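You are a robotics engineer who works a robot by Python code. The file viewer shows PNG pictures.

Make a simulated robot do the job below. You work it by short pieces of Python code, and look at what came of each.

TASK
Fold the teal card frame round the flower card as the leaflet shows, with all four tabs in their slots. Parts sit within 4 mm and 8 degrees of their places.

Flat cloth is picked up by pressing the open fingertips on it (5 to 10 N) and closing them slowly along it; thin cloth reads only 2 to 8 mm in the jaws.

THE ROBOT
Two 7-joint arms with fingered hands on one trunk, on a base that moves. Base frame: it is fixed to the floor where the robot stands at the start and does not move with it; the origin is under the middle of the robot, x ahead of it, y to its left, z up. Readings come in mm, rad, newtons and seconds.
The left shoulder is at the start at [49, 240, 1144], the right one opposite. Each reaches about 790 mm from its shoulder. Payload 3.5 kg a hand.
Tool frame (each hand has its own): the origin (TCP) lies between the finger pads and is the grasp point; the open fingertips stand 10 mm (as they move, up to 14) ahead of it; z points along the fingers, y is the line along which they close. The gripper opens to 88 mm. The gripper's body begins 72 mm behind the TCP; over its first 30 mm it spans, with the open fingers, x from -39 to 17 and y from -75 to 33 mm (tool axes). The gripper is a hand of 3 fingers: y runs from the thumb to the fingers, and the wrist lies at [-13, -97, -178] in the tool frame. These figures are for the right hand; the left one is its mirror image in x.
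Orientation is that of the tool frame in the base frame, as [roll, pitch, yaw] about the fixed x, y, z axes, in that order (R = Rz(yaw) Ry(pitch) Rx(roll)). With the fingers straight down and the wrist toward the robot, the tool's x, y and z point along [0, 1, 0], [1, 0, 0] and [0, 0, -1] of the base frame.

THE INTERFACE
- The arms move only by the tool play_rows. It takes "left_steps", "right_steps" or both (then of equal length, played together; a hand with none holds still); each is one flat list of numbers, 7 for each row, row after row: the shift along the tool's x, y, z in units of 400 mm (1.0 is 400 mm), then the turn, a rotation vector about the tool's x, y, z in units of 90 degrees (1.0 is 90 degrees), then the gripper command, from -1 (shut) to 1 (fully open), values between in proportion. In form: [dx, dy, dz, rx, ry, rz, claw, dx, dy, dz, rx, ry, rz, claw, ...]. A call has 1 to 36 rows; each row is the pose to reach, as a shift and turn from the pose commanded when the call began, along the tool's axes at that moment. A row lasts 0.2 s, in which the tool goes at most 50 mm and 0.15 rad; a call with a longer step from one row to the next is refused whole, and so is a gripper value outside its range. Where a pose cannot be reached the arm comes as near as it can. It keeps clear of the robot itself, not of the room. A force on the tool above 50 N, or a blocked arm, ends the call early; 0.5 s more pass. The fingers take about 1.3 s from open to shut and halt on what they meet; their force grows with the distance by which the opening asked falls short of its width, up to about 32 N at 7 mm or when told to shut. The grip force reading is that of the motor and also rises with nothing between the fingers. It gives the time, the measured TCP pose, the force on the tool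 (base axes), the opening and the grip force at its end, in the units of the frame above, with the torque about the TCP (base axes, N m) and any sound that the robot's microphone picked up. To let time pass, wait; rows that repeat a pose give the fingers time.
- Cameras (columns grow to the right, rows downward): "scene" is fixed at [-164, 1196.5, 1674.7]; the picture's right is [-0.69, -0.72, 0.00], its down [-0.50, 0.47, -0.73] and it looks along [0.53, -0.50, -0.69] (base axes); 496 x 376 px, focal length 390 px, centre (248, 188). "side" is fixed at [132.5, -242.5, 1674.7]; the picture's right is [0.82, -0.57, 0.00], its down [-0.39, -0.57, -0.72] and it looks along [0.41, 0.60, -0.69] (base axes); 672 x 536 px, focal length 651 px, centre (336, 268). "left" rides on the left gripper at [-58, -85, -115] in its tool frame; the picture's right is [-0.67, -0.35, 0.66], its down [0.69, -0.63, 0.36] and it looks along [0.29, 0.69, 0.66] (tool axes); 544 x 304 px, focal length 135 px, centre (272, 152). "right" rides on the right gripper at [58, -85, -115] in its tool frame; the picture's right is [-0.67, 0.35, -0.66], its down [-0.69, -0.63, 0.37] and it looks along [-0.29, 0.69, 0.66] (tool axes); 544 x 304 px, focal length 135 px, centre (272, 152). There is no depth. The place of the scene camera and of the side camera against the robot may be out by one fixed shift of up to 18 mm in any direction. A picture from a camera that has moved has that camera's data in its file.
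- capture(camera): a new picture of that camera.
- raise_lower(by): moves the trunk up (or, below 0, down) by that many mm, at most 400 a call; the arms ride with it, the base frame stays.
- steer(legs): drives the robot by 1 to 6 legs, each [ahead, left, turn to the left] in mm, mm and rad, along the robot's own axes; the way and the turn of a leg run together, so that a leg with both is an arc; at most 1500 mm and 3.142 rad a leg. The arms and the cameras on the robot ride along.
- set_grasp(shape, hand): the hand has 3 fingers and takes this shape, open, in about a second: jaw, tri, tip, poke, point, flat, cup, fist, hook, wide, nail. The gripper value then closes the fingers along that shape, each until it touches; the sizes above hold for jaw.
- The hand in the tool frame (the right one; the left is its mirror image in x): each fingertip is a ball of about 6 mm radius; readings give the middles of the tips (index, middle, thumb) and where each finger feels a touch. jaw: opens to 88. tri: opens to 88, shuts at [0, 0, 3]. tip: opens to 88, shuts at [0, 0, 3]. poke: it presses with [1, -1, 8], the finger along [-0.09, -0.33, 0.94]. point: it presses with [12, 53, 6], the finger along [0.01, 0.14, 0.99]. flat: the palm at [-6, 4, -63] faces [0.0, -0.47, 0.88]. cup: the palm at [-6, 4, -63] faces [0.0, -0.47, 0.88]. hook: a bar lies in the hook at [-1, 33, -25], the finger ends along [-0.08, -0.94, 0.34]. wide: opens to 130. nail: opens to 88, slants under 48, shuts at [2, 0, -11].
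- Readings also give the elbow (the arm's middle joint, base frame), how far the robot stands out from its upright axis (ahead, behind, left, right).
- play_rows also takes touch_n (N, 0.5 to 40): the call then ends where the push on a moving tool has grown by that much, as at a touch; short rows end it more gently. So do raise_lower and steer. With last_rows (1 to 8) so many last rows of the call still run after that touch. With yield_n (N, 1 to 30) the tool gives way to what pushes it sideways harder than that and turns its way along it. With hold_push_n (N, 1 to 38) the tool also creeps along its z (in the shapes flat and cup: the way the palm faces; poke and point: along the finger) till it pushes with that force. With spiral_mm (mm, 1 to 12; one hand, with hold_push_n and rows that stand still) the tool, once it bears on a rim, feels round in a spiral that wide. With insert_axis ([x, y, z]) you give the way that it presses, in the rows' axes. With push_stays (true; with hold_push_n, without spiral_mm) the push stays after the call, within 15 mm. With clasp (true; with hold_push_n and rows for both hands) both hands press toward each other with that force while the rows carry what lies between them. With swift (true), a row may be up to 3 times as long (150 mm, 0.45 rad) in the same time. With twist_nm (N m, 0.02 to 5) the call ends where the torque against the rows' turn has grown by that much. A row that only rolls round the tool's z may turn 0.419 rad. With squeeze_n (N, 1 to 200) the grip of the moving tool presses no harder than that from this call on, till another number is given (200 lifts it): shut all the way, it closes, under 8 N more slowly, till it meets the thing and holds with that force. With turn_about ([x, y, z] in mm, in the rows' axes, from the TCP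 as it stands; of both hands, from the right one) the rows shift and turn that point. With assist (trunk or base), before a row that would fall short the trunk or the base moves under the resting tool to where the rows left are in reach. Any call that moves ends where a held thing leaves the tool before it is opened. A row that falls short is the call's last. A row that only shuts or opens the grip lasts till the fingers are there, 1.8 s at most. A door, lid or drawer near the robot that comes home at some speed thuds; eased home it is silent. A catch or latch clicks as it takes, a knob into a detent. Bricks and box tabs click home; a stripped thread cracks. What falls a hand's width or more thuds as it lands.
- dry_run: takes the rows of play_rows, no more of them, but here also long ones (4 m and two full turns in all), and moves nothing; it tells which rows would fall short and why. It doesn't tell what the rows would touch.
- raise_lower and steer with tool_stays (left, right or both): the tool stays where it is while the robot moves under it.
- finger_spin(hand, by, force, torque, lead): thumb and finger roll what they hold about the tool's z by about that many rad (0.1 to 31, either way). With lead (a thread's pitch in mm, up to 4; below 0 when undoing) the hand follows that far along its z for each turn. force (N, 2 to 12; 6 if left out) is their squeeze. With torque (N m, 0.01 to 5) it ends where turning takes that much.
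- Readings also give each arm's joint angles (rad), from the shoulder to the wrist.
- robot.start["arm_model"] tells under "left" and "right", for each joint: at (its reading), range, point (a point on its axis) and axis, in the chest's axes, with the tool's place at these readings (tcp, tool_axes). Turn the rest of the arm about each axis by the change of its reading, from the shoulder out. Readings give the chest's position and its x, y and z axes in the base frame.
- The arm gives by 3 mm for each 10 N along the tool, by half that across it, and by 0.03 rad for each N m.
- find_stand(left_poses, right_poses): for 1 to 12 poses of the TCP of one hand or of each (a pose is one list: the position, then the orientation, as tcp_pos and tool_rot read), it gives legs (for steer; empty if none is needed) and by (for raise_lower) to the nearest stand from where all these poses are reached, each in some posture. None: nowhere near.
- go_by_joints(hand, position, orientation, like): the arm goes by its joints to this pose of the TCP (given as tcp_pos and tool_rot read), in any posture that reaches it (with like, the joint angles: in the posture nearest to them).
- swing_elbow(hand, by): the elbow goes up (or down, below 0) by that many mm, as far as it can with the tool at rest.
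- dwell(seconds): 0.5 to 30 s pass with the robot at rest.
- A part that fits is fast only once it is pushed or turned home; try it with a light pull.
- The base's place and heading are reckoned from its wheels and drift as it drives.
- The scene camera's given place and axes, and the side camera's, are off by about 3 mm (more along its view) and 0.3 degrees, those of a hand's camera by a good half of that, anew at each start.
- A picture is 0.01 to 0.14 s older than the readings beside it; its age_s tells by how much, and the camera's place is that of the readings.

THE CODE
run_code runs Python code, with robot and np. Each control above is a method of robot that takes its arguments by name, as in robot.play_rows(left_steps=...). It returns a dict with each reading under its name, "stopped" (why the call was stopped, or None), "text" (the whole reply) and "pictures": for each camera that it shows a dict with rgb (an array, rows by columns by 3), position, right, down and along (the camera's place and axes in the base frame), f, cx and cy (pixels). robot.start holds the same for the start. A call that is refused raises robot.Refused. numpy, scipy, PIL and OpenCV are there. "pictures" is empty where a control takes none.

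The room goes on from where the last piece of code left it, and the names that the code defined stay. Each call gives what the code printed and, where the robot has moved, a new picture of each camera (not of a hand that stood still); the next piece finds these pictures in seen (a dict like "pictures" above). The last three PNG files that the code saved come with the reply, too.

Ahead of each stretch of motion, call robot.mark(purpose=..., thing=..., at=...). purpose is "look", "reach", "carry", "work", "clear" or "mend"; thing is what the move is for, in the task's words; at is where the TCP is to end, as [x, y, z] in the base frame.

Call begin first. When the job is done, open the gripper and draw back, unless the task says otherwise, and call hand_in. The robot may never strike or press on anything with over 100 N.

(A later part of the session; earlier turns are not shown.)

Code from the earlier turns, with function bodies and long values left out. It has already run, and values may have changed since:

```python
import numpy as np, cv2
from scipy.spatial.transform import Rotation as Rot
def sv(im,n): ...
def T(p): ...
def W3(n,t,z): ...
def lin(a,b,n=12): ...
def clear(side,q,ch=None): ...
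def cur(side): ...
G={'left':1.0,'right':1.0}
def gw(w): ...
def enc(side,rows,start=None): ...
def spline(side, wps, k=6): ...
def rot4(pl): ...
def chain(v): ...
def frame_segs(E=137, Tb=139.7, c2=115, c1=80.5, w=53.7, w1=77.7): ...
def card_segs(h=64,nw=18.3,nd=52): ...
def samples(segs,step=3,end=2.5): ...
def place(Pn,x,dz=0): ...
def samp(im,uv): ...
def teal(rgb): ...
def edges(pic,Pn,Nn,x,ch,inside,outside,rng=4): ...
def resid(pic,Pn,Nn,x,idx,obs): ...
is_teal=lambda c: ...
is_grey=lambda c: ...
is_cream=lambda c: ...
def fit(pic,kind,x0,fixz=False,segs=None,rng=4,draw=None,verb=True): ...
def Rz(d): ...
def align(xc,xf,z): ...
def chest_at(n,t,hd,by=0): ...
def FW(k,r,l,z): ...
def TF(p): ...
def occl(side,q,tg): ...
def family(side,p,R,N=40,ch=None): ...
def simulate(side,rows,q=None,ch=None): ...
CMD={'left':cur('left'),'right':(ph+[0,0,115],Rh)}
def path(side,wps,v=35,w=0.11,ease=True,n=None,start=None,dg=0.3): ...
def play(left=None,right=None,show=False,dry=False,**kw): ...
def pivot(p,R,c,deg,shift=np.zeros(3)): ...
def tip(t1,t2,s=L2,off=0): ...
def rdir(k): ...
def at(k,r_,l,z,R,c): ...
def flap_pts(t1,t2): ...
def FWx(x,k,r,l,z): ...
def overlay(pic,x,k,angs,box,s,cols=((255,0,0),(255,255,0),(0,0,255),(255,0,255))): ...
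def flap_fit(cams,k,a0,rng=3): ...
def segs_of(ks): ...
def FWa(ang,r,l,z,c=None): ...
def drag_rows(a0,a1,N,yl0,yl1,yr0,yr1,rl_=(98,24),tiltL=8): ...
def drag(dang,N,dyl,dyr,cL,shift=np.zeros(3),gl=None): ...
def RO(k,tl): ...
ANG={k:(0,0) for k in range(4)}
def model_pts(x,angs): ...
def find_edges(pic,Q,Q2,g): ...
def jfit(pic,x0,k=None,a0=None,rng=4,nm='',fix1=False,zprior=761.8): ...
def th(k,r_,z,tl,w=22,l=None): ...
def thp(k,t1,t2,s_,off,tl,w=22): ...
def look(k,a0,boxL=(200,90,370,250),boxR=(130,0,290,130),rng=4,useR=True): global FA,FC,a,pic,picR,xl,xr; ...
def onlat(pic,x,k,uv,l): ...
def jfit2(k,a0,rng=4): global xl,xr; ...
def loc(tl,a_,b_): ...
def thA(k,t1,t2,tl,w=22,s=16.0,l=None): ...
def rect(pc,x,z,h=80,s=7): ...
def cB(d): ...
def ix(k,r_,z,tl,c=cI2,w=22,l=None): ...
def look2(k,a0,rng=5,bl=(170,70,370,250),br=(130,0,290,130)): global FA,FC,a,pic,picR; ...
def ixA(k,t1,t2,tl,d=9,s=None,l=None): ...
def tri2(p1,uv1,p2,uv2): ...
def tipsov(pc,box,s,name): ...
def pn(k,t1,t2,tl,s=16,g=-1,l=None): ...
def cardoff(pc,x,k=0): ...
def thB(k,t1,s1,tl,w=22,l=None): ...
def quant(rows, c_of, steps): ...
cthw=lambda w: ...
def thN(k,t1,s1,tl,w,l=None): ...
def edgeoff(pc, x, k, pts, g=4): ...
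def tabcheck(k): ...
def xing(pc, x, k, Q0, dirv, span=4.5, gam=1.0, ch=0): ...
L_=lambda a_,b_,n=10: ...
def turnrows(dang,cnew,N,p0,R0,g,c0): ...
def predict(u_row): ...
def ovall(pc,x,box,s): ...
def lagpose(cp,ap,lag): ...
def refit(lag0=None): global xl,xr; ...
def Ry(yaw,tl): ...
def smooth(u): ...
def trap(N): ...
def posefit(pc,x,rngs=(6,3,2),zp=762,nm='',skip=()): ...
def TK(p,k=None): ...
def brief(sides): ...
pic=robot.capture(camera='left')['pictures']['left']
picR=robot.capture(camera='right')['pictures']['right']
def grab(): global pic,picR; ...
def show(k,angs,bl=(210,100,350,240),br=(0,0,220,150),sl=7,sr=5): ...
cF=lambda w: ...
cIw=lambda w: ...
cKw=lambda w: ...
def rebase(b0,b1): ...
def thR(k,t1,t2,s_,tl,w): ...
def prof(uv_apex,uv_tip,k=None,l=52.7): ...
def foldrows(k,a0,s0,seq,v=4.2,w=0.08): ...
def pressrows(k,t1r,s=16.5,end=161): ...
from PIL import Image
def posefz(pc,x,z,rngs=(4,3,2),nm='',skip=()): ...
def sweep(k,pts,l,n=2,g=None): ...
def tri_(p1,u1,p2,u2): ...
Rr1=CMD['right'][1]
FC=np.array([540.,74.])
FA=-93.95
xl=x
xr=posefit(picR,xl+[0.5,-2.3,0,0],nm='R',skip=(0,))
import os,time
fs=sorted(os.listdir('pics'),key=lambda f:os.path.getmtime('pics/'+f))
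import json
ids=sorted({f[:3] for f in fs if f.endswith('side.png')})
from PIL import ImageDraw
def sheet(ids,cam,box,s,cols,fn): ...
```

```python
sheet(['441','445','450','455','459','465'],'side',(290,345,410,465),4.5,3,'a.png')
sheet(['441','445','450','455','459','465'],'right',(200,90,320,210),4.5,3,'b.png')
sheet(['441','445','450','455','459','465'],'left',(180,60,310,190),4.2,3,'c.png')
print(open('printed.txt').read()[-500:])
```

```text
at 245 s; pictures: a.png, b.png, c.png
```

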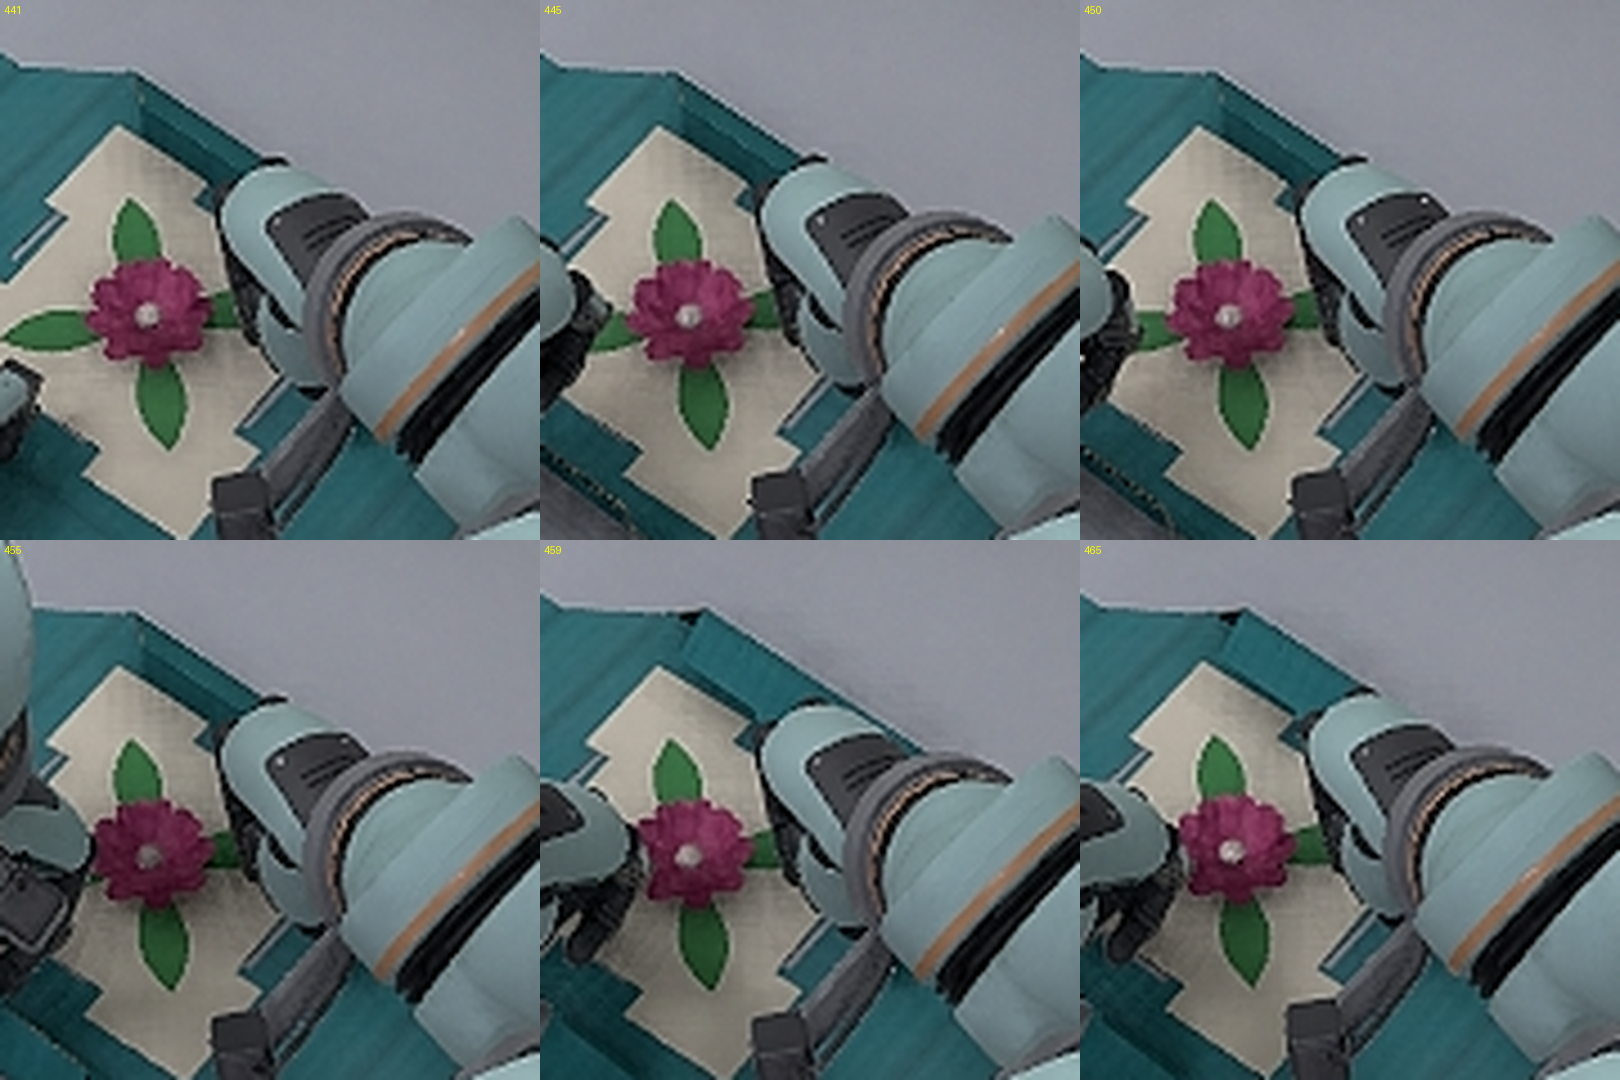

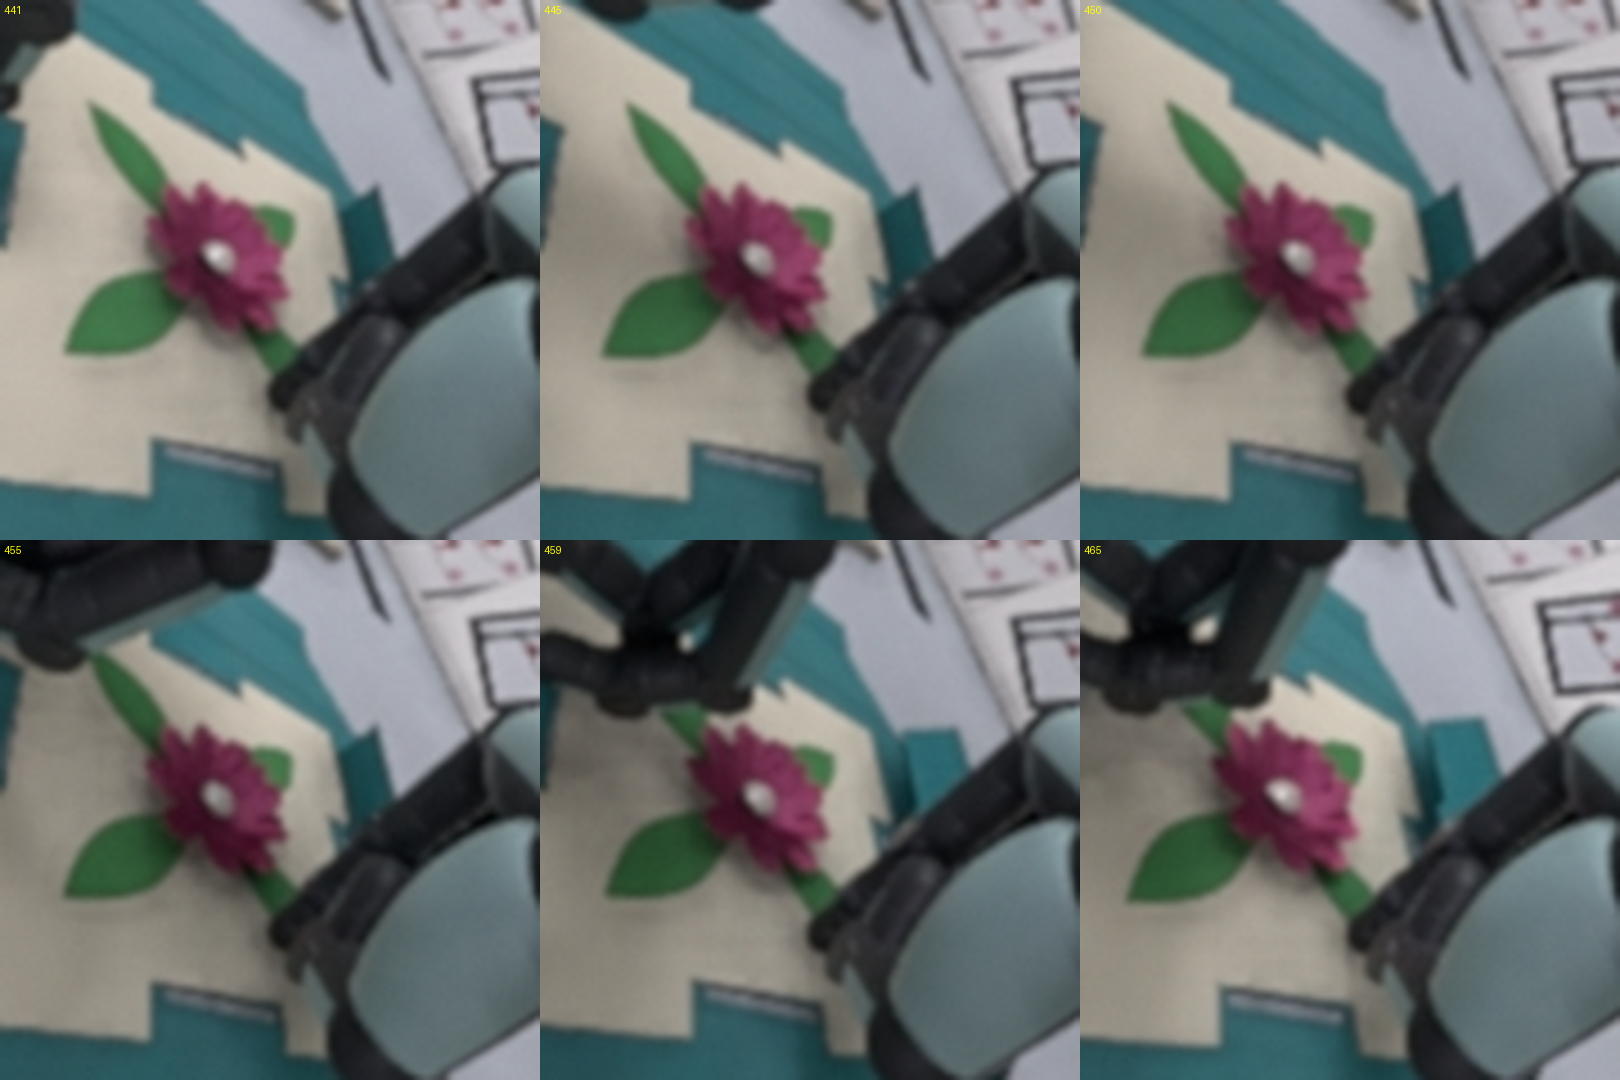

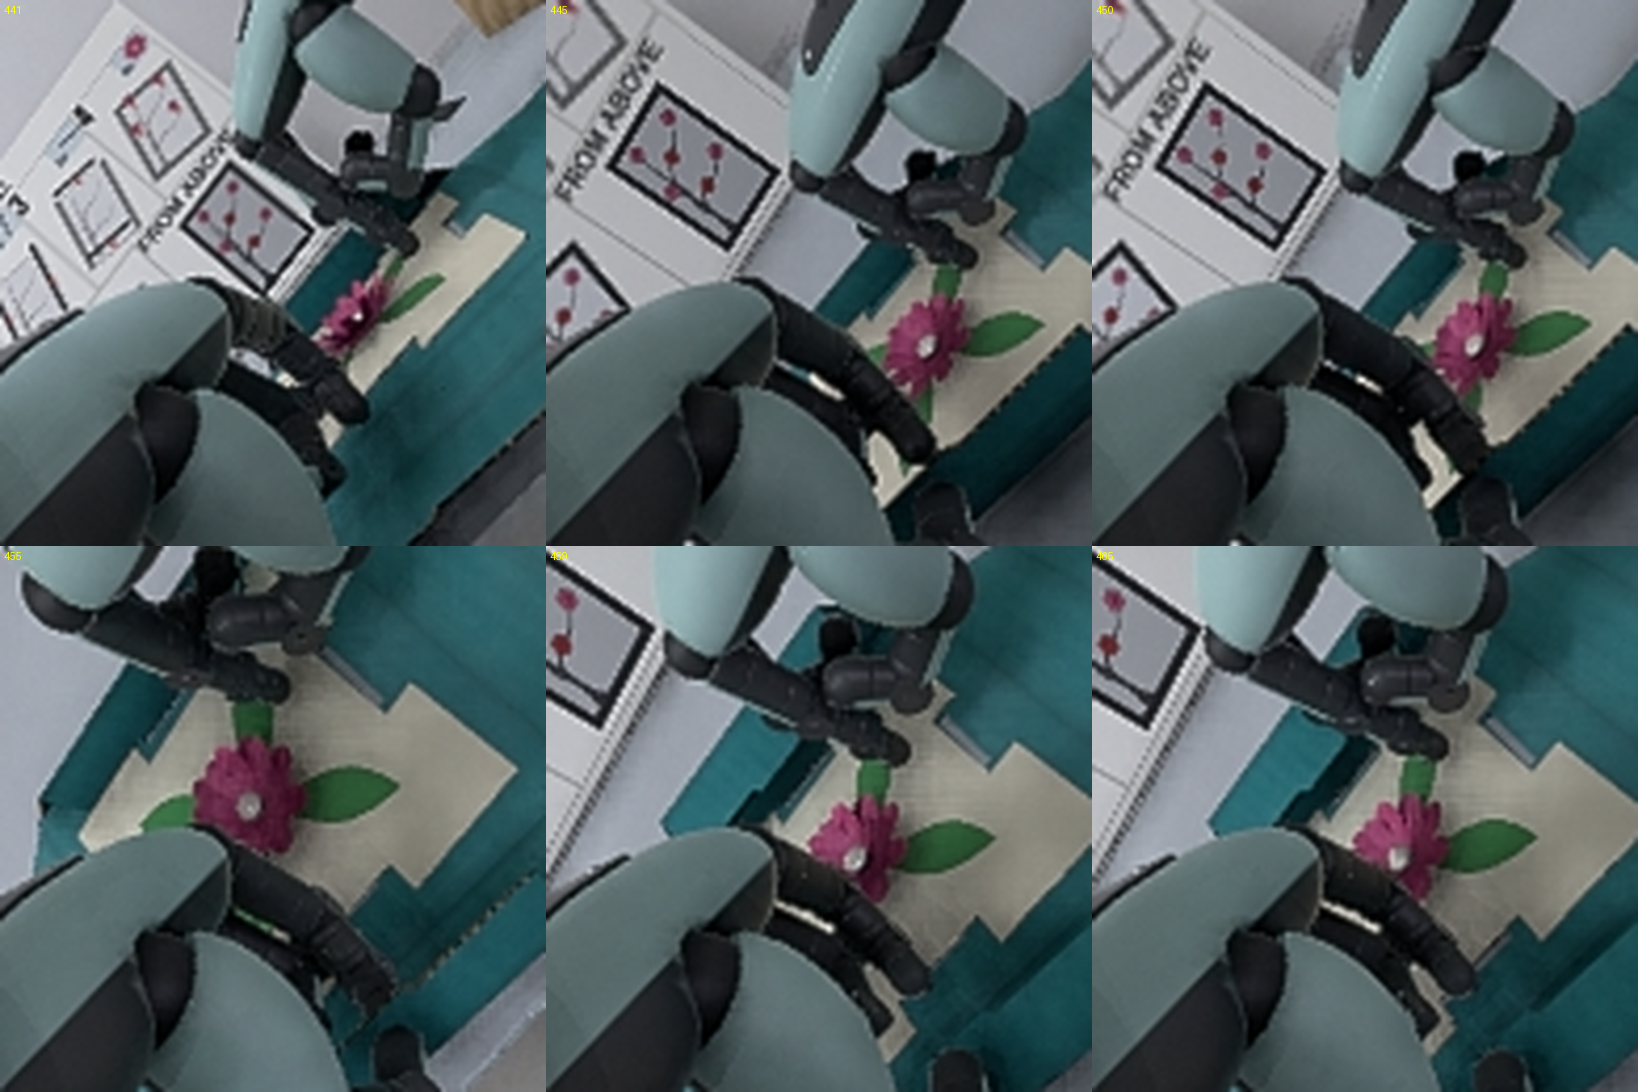

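```python
def ld(i,cam):
    d=json.load(open('pics/%s_%s.json'%(i,cam)));d={k:(np.array(v) if isinstance(v,list) else v) for k,v in d.items()};d['rgb']=np.array(Image.open('pics/%s_%s.png'%(i,cam)).convert('RGB'));return d
ANGs=dict(ANG);ANG[2]=(0,0)
XS={}
for i in ['441','445','450','455','459']:
    pc=ld(i,'right');x=posefit(pc,[542,71.5,-5.7,761],nm=i,skip=(0,2));cardoff(pc,x);XS[i]=x
ims=[ovall(ld(i,'right'),XS[i],(240,110,320,180),10) for i in ['441','450','455','459']]
sv(np.vstack([np.hstack(ims[:2]),np.hstack(ims[2:])]),'a.png')
ANG.update(ANGs)
sheet(['431','435'],'right',(200,100,300,260),8,2,'b.png')
```

```text
441 [541.02  72.4   -5.78 761.71] n [ 0 40  0 32] rms 0.33
card [536.38  71.69  -2.76 763.11] n 73 rms 0.36
card offset (flap0 r,l,deg) [-4.55 -1.18  3.01]
445 [540.68  71.94  -5.4  761.89] n [ 0 24  0 31] rms 0.38
card [536.38  71.22  -2.77 763.29] n 77 rms 0.31
card offset (flap0 r,l,deg) [-4.21 -1.11  2.62]
450 [541.04  73.4   -5.6  761.26] n [ 0 28  0 30] rms 0.33
card [536.71  72.5   -2.84 762.66] n 86 rms 0.29
card offset (flap0 r,l,deg) [-4.23 -1.32  2.76]
455 [542.41  71.37  -5.65 760.09] n [ 0 29  0 31] rms 0.39
card [537.72  70.93  -2.64 761.49] n 58 rms 0.21
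card offset (flap0 r,l,deg) [-4.63 -0.91  3.01]
459 [542.36  71.44  -5.63 760.24] n [ 0 31  0 31] rms 0.36
card [537.73  70.88  -2.73 761.64] n 57 rms 0.31
card offset (flap0 r,l,deg) [-4.55 -1.01  2.89]
at 245 s; pictures: a.png, b.png
```

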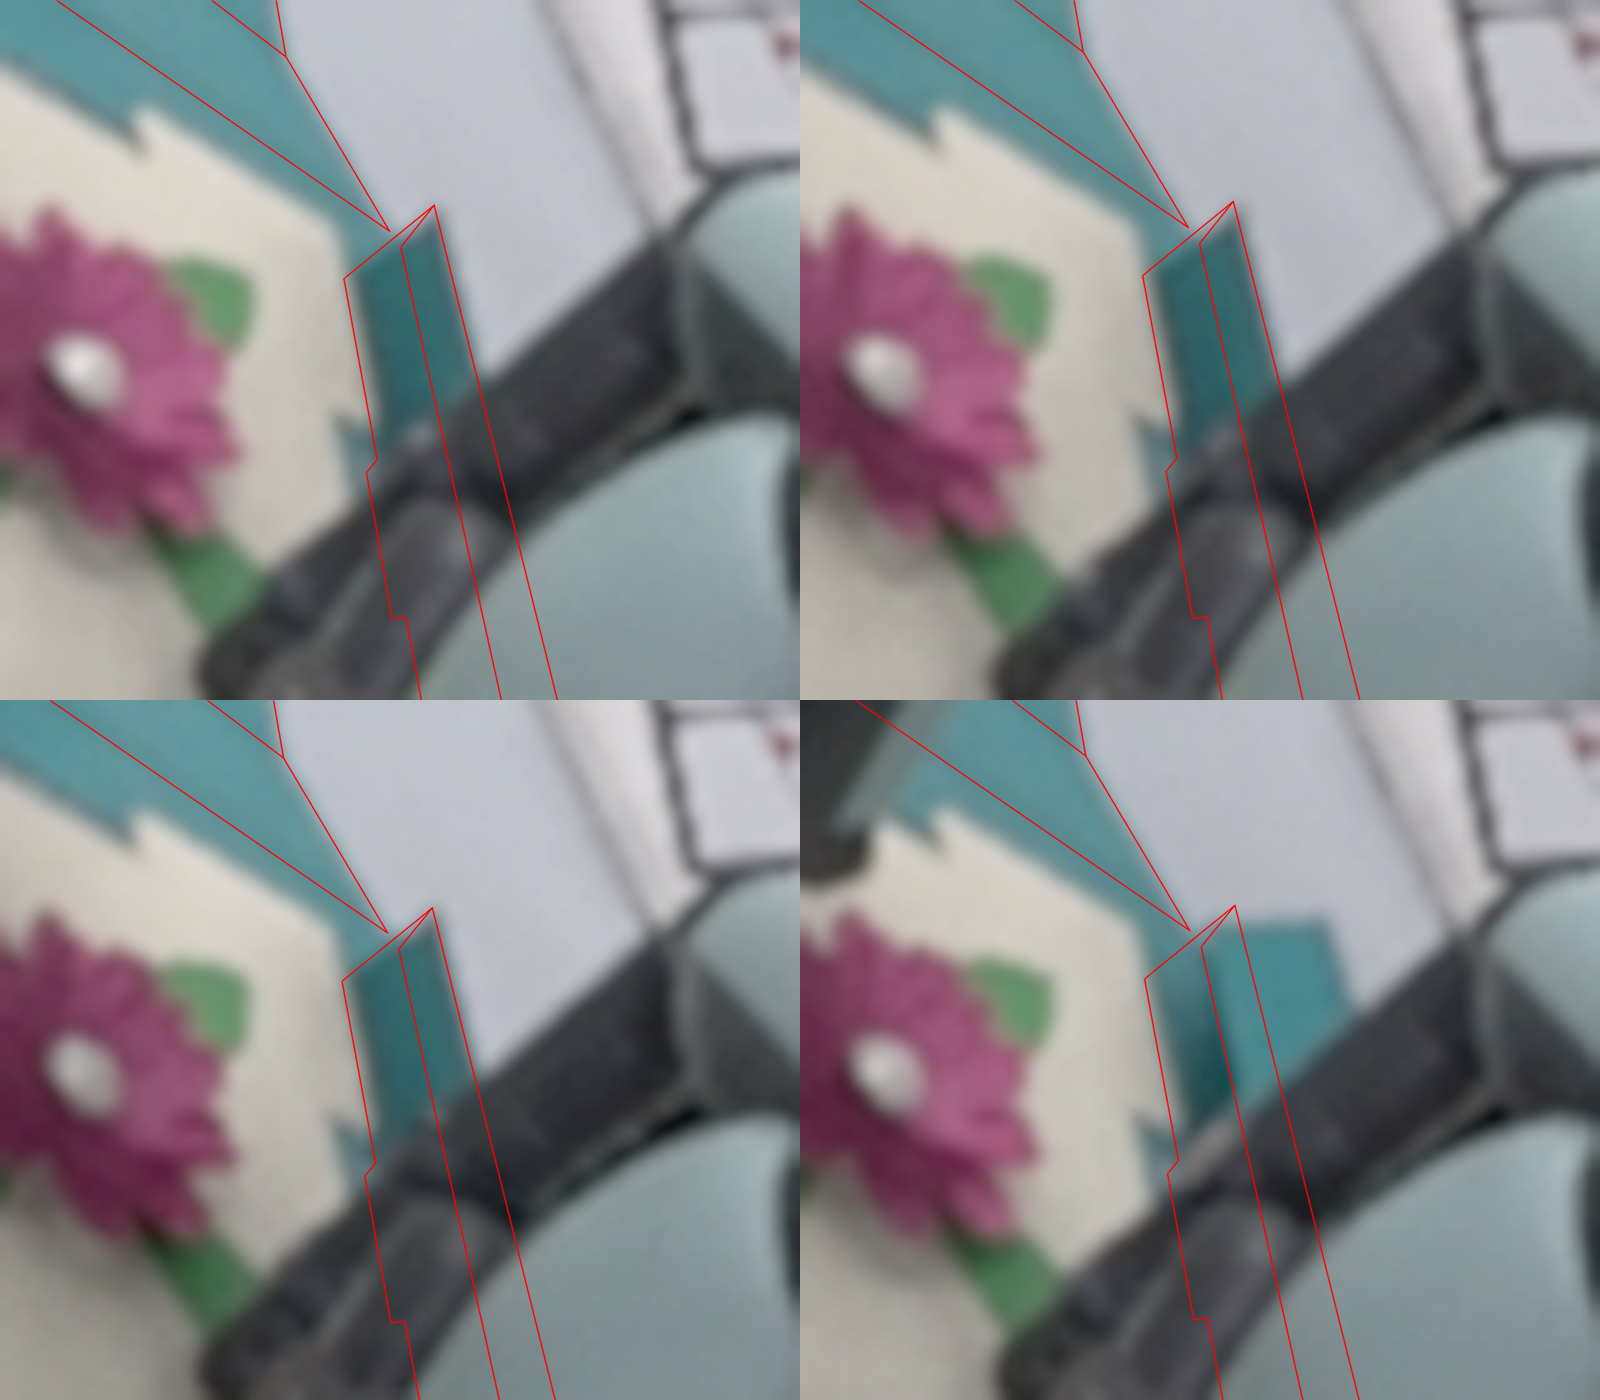

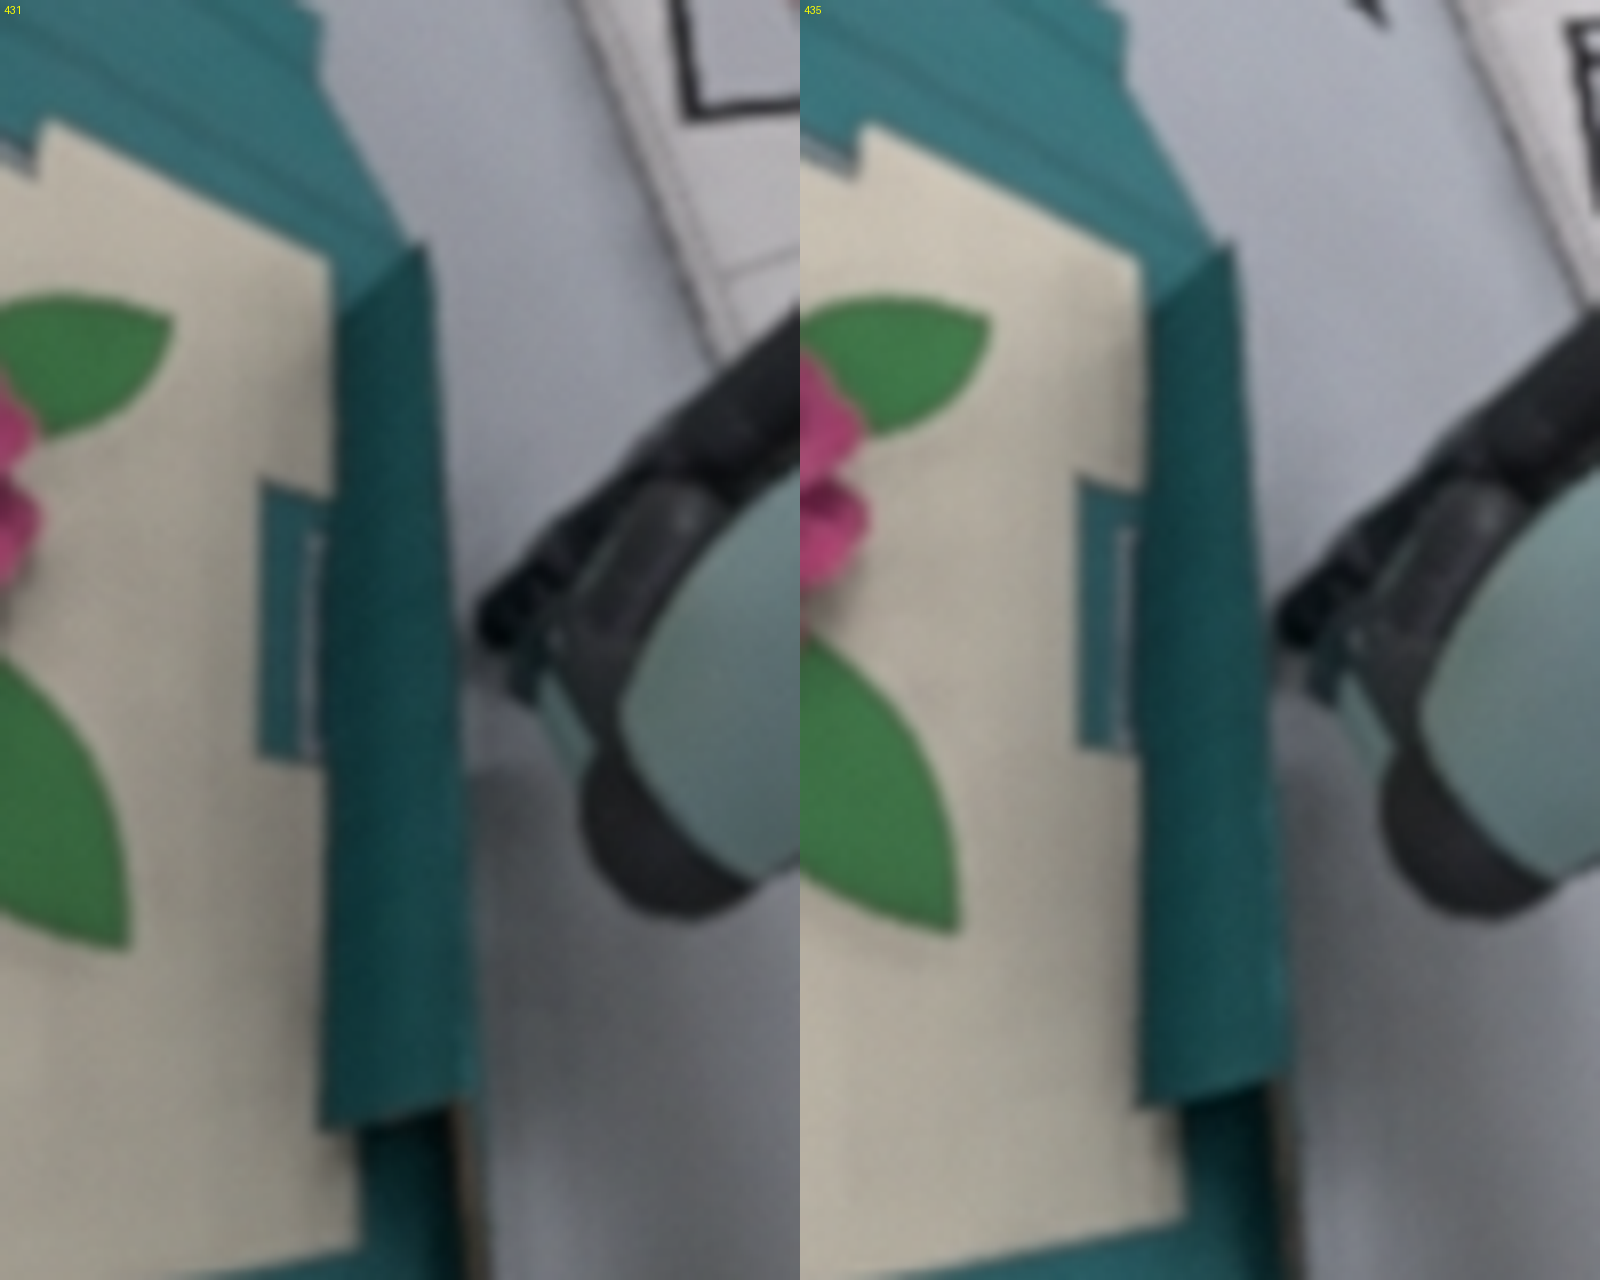

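```python
ANG[0]=(100,110);done=[2]
a=flap_fit([(pic,xl),(picR,xr)],0,(100,108));ANG[0]=tuple(a)
p0,R0=CMD['left']
robot.mark(purpose='clear',thing='card frame',at=(p0+[0,0,2]).round(1).tolist())
play(left=[(p0+[0,0,1.],R0,gw(15)),(p0+[0,0,2.],R0,gw(20)),(p0+[0,0,2.],R0,gw(20))])
brief(['left'])
grab()
pin=T(cur('left')[0])[:2]
for lag in (0,6,12):
    x=posefit(pic,np.r_[lagpose(FC,FA,lag),761.7],nm='L%d'%lag,skip=(0,))
```

```text
flap 0 angles [110.12 116.34] tip [ 52.46 776.38] n [9, 19] rms 0.42
t 246.0 stopped: None {"left joints allow a turn about the tool's z of": [1.047, -2.443]}
left TK [ 62.  -27.5 768.3] dev [-1.  -0.  -0.2] F [ 0.5 -0.3  0.1] Fm  w 19.6 gf 0.1 elb [410. 415. 991.] q [1.052, 0.438, -1.019, 1.379, 1.653, -1.447, -0.265]
   tips [[-1.8, 15.9, -10.2], [6.4, -2.9, -39.7], [-2.0, -15.7, -12.3]] -> idx [ 44.1 -25.6 774.4] th [ 74.3 -25.6 784. ]
left TK [ 62.  -27.5 768.3] dev [-1.  -0.  -0.2] F [ 0.5 -0.3  0.1] Fm  w 19.6 gf 0.1 elb [410. 415. 991.] q [1.052, 0.438, -1.019, 1.379, 1.653, -1.447, -0.265]
   tips [[-1.8, 15.9, -10.2], [6.4, -2.9, -39.7], [-2.0, -15.7, -12.3]] -> idx [ 44.1 -25.6 774.4] th [ 74.3 -25.6 784. ]
L0 [550.35  70.69 -84.65 764.41] n [ 0 13  9  8] rms 1.19
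L6 [550.94  69.31 -83.01 762.13] n [ 0 29 19 47] rms 0.24
L12 [550.94  69.31 -83.01 762.13] n [ 0 29 19 47] rms 0.24
at 246 s; pictures: scene, left, side
```

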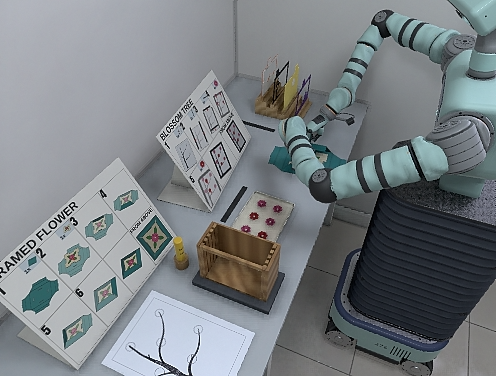

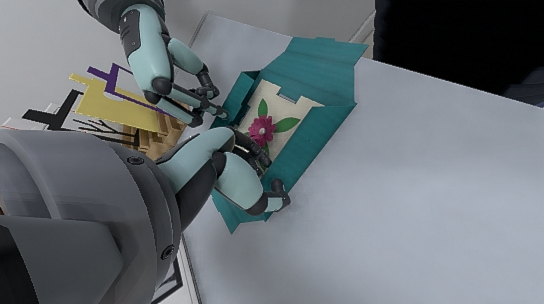

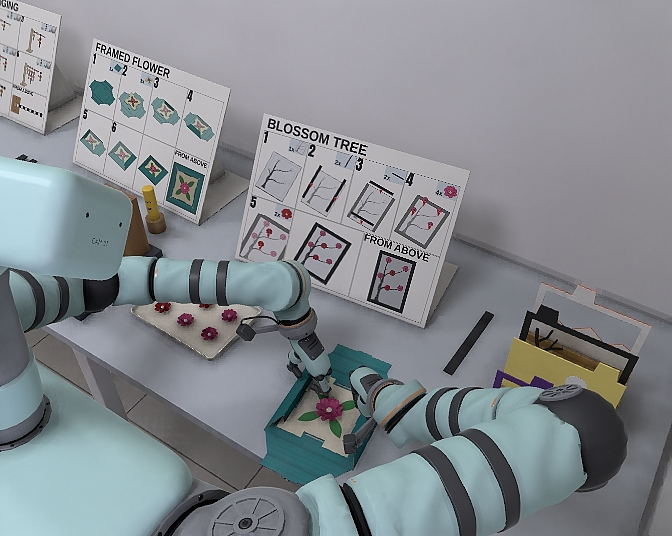

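```python
xl=x
p0,R0=CMD['left'];p1=p0-[0,0,2.]
tr=turnrows(-9,(540,74),5,p1,R0,-1,xl[:2])
rows=[(p1,R0,gw(11)),(p1,R0,-1)]+tr
robot.mark(purpose='work',thing='card frame',at=rows[-1][0].round(1).tolist())
play(left=rows,squeeze_n=6)
brief(['left'])
grab()
for x0 in ([540,74,-92,762],[546,71,-87,762],[534,76,-97,762]): x=posefit(pic,x0,nm='L',skip=(0,))
```

```text
t 248.3 stopped: None {'left_touch': [[-6.1, 5.4, -5.9], None, [0.9, -8.5, -4.9]], "left joints allow a turn about the tool's z of": [1.047, -2.443]}
left TK [ 62.5 -26.4 767.7] dev [-1.1  0.1  1.2] F [ 0.1 -0.3  1.7] Fm  w 7.6 gf 6.1 elb [417. 406. 990.] q [1.068, 0.419, -1.018, 1.33, 1.726, -1.497, -0.426]
   tips [[-3.1, 8.7, -9.5], [7.0, -2.5, -48.0], [-2.5, -13.6, -12.2]] -> idx [ 52.3 -21.7 774.8] th [ 73.  -25.6 782.8]
   left touch at [[56.8, -19.4, 772.1], '-', [69.3, -28.4, 774.5]]
left TK [ 62.5 -26.4 767.7] dev [-1.1  0.1  1.2] F [ 0.1 -0.3  1.7] Fm  w 7.6 gf 6.1 elb [417. 406. 990.] q [1.068, 0.419, -1.018, 1.33, 1.726, -1.497, -0.426]
   tips [[-3.1, 8.7, -9.5], [7.0, -2.5, -48.0], [-2.5, -13.6, -12.2]] -> idx [ 52.3 -21.7 774.8] th [ 73.  -25.6 782.8]
L [536.18  75.47 -94.59 761.98] n [ 0 26 20 38] rms 0.37
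L [536.02  75.48 -94.43 762.05] n [ 0 27 20 39] rms 0.49
L [536.19  75.47 -94.59 761.97] n [ 0 26 20 37] rms 0.37
at 248 s; pictures: scene, left, side
```

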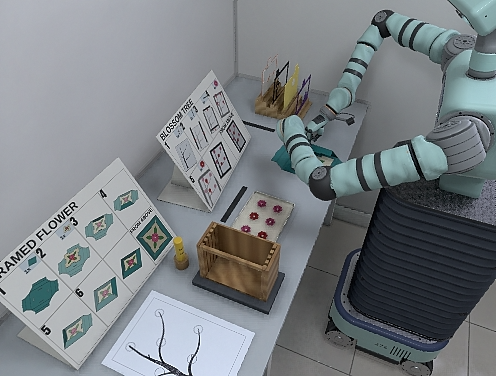

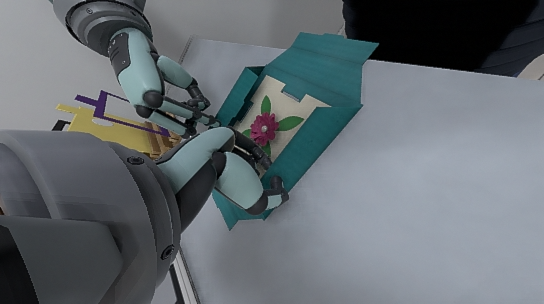

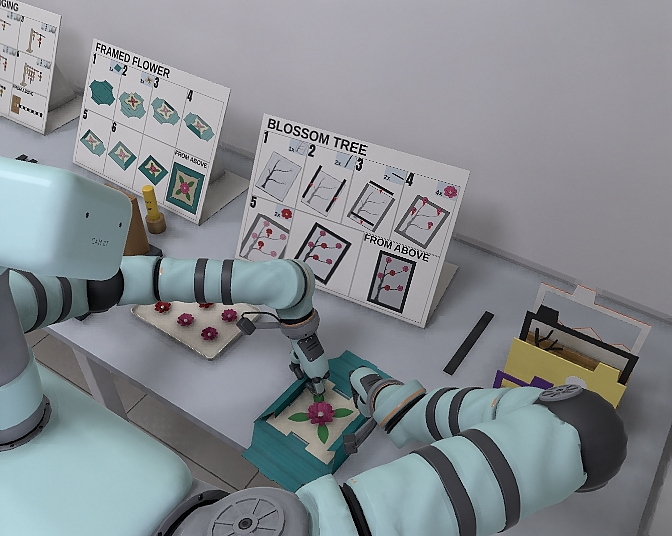

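```python
xl=x;FC=xl[:2].copy();FA=xl[2];K=3;LAT=0
p0,R0=CMD['left']
up=[(p0+[0,0,1.5],R0,gw(16)),(p0+[0,0,6.],R0,gw(21)),(p0+[0,0,15.],R0,gw(22))]
G0=G['left'];G['left']=gw(22)
wps=[(p0+[0,0,30.],R0,gw(22)),th(2.15,100,822,8,28,l=-15),th(2.55,135,812,-7,40,l=-4),th(2.93,153,785,-20,45),th(3,153,772,-22,45),th(3,151,760,-22,45)]
def chaikin(start,wps):
    pts=[start]+list(wps)
    def mix(a,b,u): return (a[0]*(1-u)+b[0]*u,a[1]@Rot.from_rotvec(u*Rot.from_matrix(a[1].T@b[1]).as_rotvec()).as_matrix(),a[2]*(1-u)+b[2]*u)
    for _ in range(2):
        o=[pts[0]]
        for i in range(len(pts)-1):
            if i>0:o.append(mix(pts[i],pts[i+1],.25))
            if i<len(pts)-2:o.append(mix(pts[i],pts[i+1],.75))
        pts=o+[pts[-1]]
    return pts[1:]
left=up+path('left',chaikin(up[-1],wps),v=18,w=0.135,start=up[-1][:2]);G['left']=G0
pt=W3(FC[0]+33,FC[1]-13,766.5)-Rr1@np.array([3.5,3.5,9.])
pr0=CMD['right'][0];N=len(left)
rr=path('right',chaikin((pr0,Rr1,1),[(np.r_[pt[:2],pr0[2]],Rr1,1),(pt,Rr1,1)]),n=10)
right=[(pr0,Rr1,1)]*(N-12)+rr+rr[-1:]*2
print(N,len(right));sim=simulate('left',left);print(max(e for q,e in sim),sim[-1][0].round(2))
for r_ in left[::3]: print(TK(r_[0]).round(),end=' ')
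play(left=left,right=right,dry=True)
```

```text
20 20
0.030483294290801335 [ 0.09  0.14 -1.12  1.98 -0.43 -1.55  1.52]
[-30. -63. 768.] [-30. -63. 788.] [ -2. -78. 805.] [ 40. -79. 806.] [ 79. -65. 801.] [108. -33. 790.] [121.  -1. 766.] every row is in reach
at 248 s; pictures: scene, side
```

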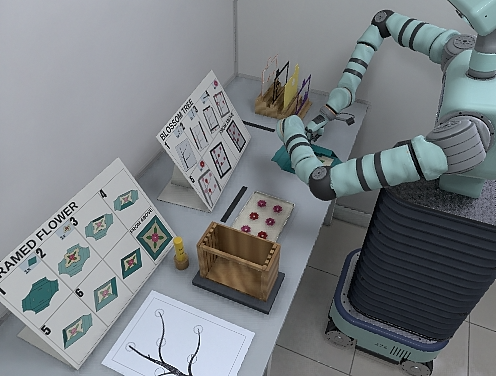

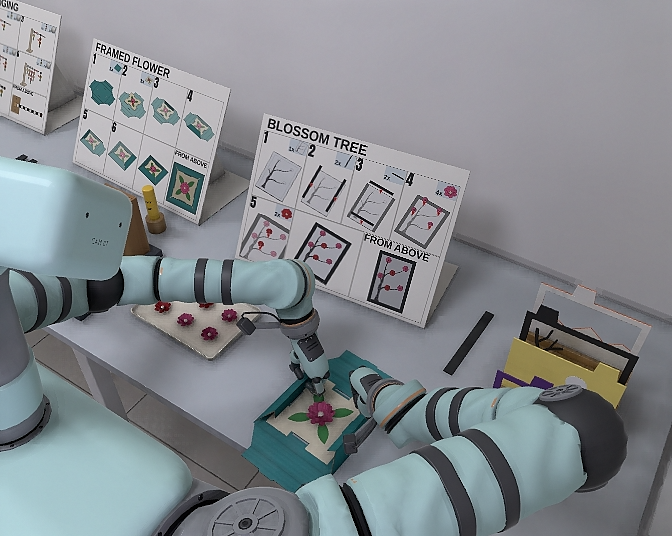

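```python
robot.mark(purpose='reach',thing='flap of the frame',at=left[-1][0].round(1).tolist())
play(left=left,right=right)
brief(['left','right'])
grab();xl=posefit(pic,xl,nm='L',skip=(0,));xr=posefit(picR,xl+[.5,-2.3,0,0],nm='R',skip=(0,));o=cardoff(picR,xr)
sv(ovall(pic,xl,(170,40,380,250),5),'a.png');sv(ovall(picR,xr,(0,30,320,280),4),'b.png')
```

```text
t 252.7 stopped: None {"left joints allow a turn about the tool's z of": [4.189, -0.175], "right joints allow a turn about the tool's z of": [2.269, -5.061]}
left TK [120.5  -1.2 761. ] dev [0.5 0.3 1.1] F [0.4 1.2 0.7] Fm  w 43.8 gf 0.1 elb [139. 369. 845.] q [0.073, 0.127, -1.117, 1.984, -0.442, -1.534, 1.506]
   tips [[-1.0, 27.4, -10.9], [7.4, -3.1, -39.1], [-0.6, -29.5, -10.9]] -> idx [ 99.2  -0.3 781.4] th [151.9  -0.6 760. ]
right TK [-34.   16.1 770.6] dev [ 0.  -0.6 -4. ] F [-0.1 -0.3  0.4] Fm  w 0.0 gf 0.1 elb [ 442. -248. 1132.] q [1.51, 0.838, -2.028, 1.831, -0.159, -0.445, 2.012]
   tips [[2.2, 0.2, 2.0], [-8.4, -2.4, -39.4], [4.6, -1.9, -35.1]] -> idx [-32.5  14.4 768.7] th [-25.2  21.4 804.5]
left TK [120.5  -1.2 761. ] dev [0.5 0.3 1.1] F [0.4 1.2 0.7] Fm  w 43.8 gf 0.1 elb [139. 369. 845.] q [0.073, 0.127, -1.117, 1.984, -0.442, -1.534, 1.506]
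   tips [[-1.0, 27.4, -10.9], [7.4, -3.1, -39.1], [-0.6, -29.5, -10.9]] -> idx [ 99.2  -0.3 781.4] th [151.9  -0.6 760. ]
right TK [-34.   16.1 770.6] dev [ 0.  -0.6 -4. ] F [-0.1 -0.3  0.4] Fm  w 0.0 gf 0.1 elb [ 442. -248. 1132.] q [1.51, 0.838, -2.028, 1.831, -0.159, -0.445, 2.012]
   tips [[2.2, 0.2, 2.0], [-8.4, -2.4, -39.4], [4.6, -1.9, -35.1]] -> idx [-32.5  14.4 768.7] th [-25.2  21.4 804.5]
L [537.15  78.83 -94.7  761.91] n [ 0  2  0 12] rms 1.49
R [537.04  75.86 -94.92 762.45] n [ 0 21 35  7] rms 0.8
card [536.07  77.19 -94.54 763.85] n 40 rms 0.31
card offset (flap0 r,l,deg) [-1.25 -1.08  0.38]
at 253 s; pictures: scene, right, left, side, a.png, b.png
```

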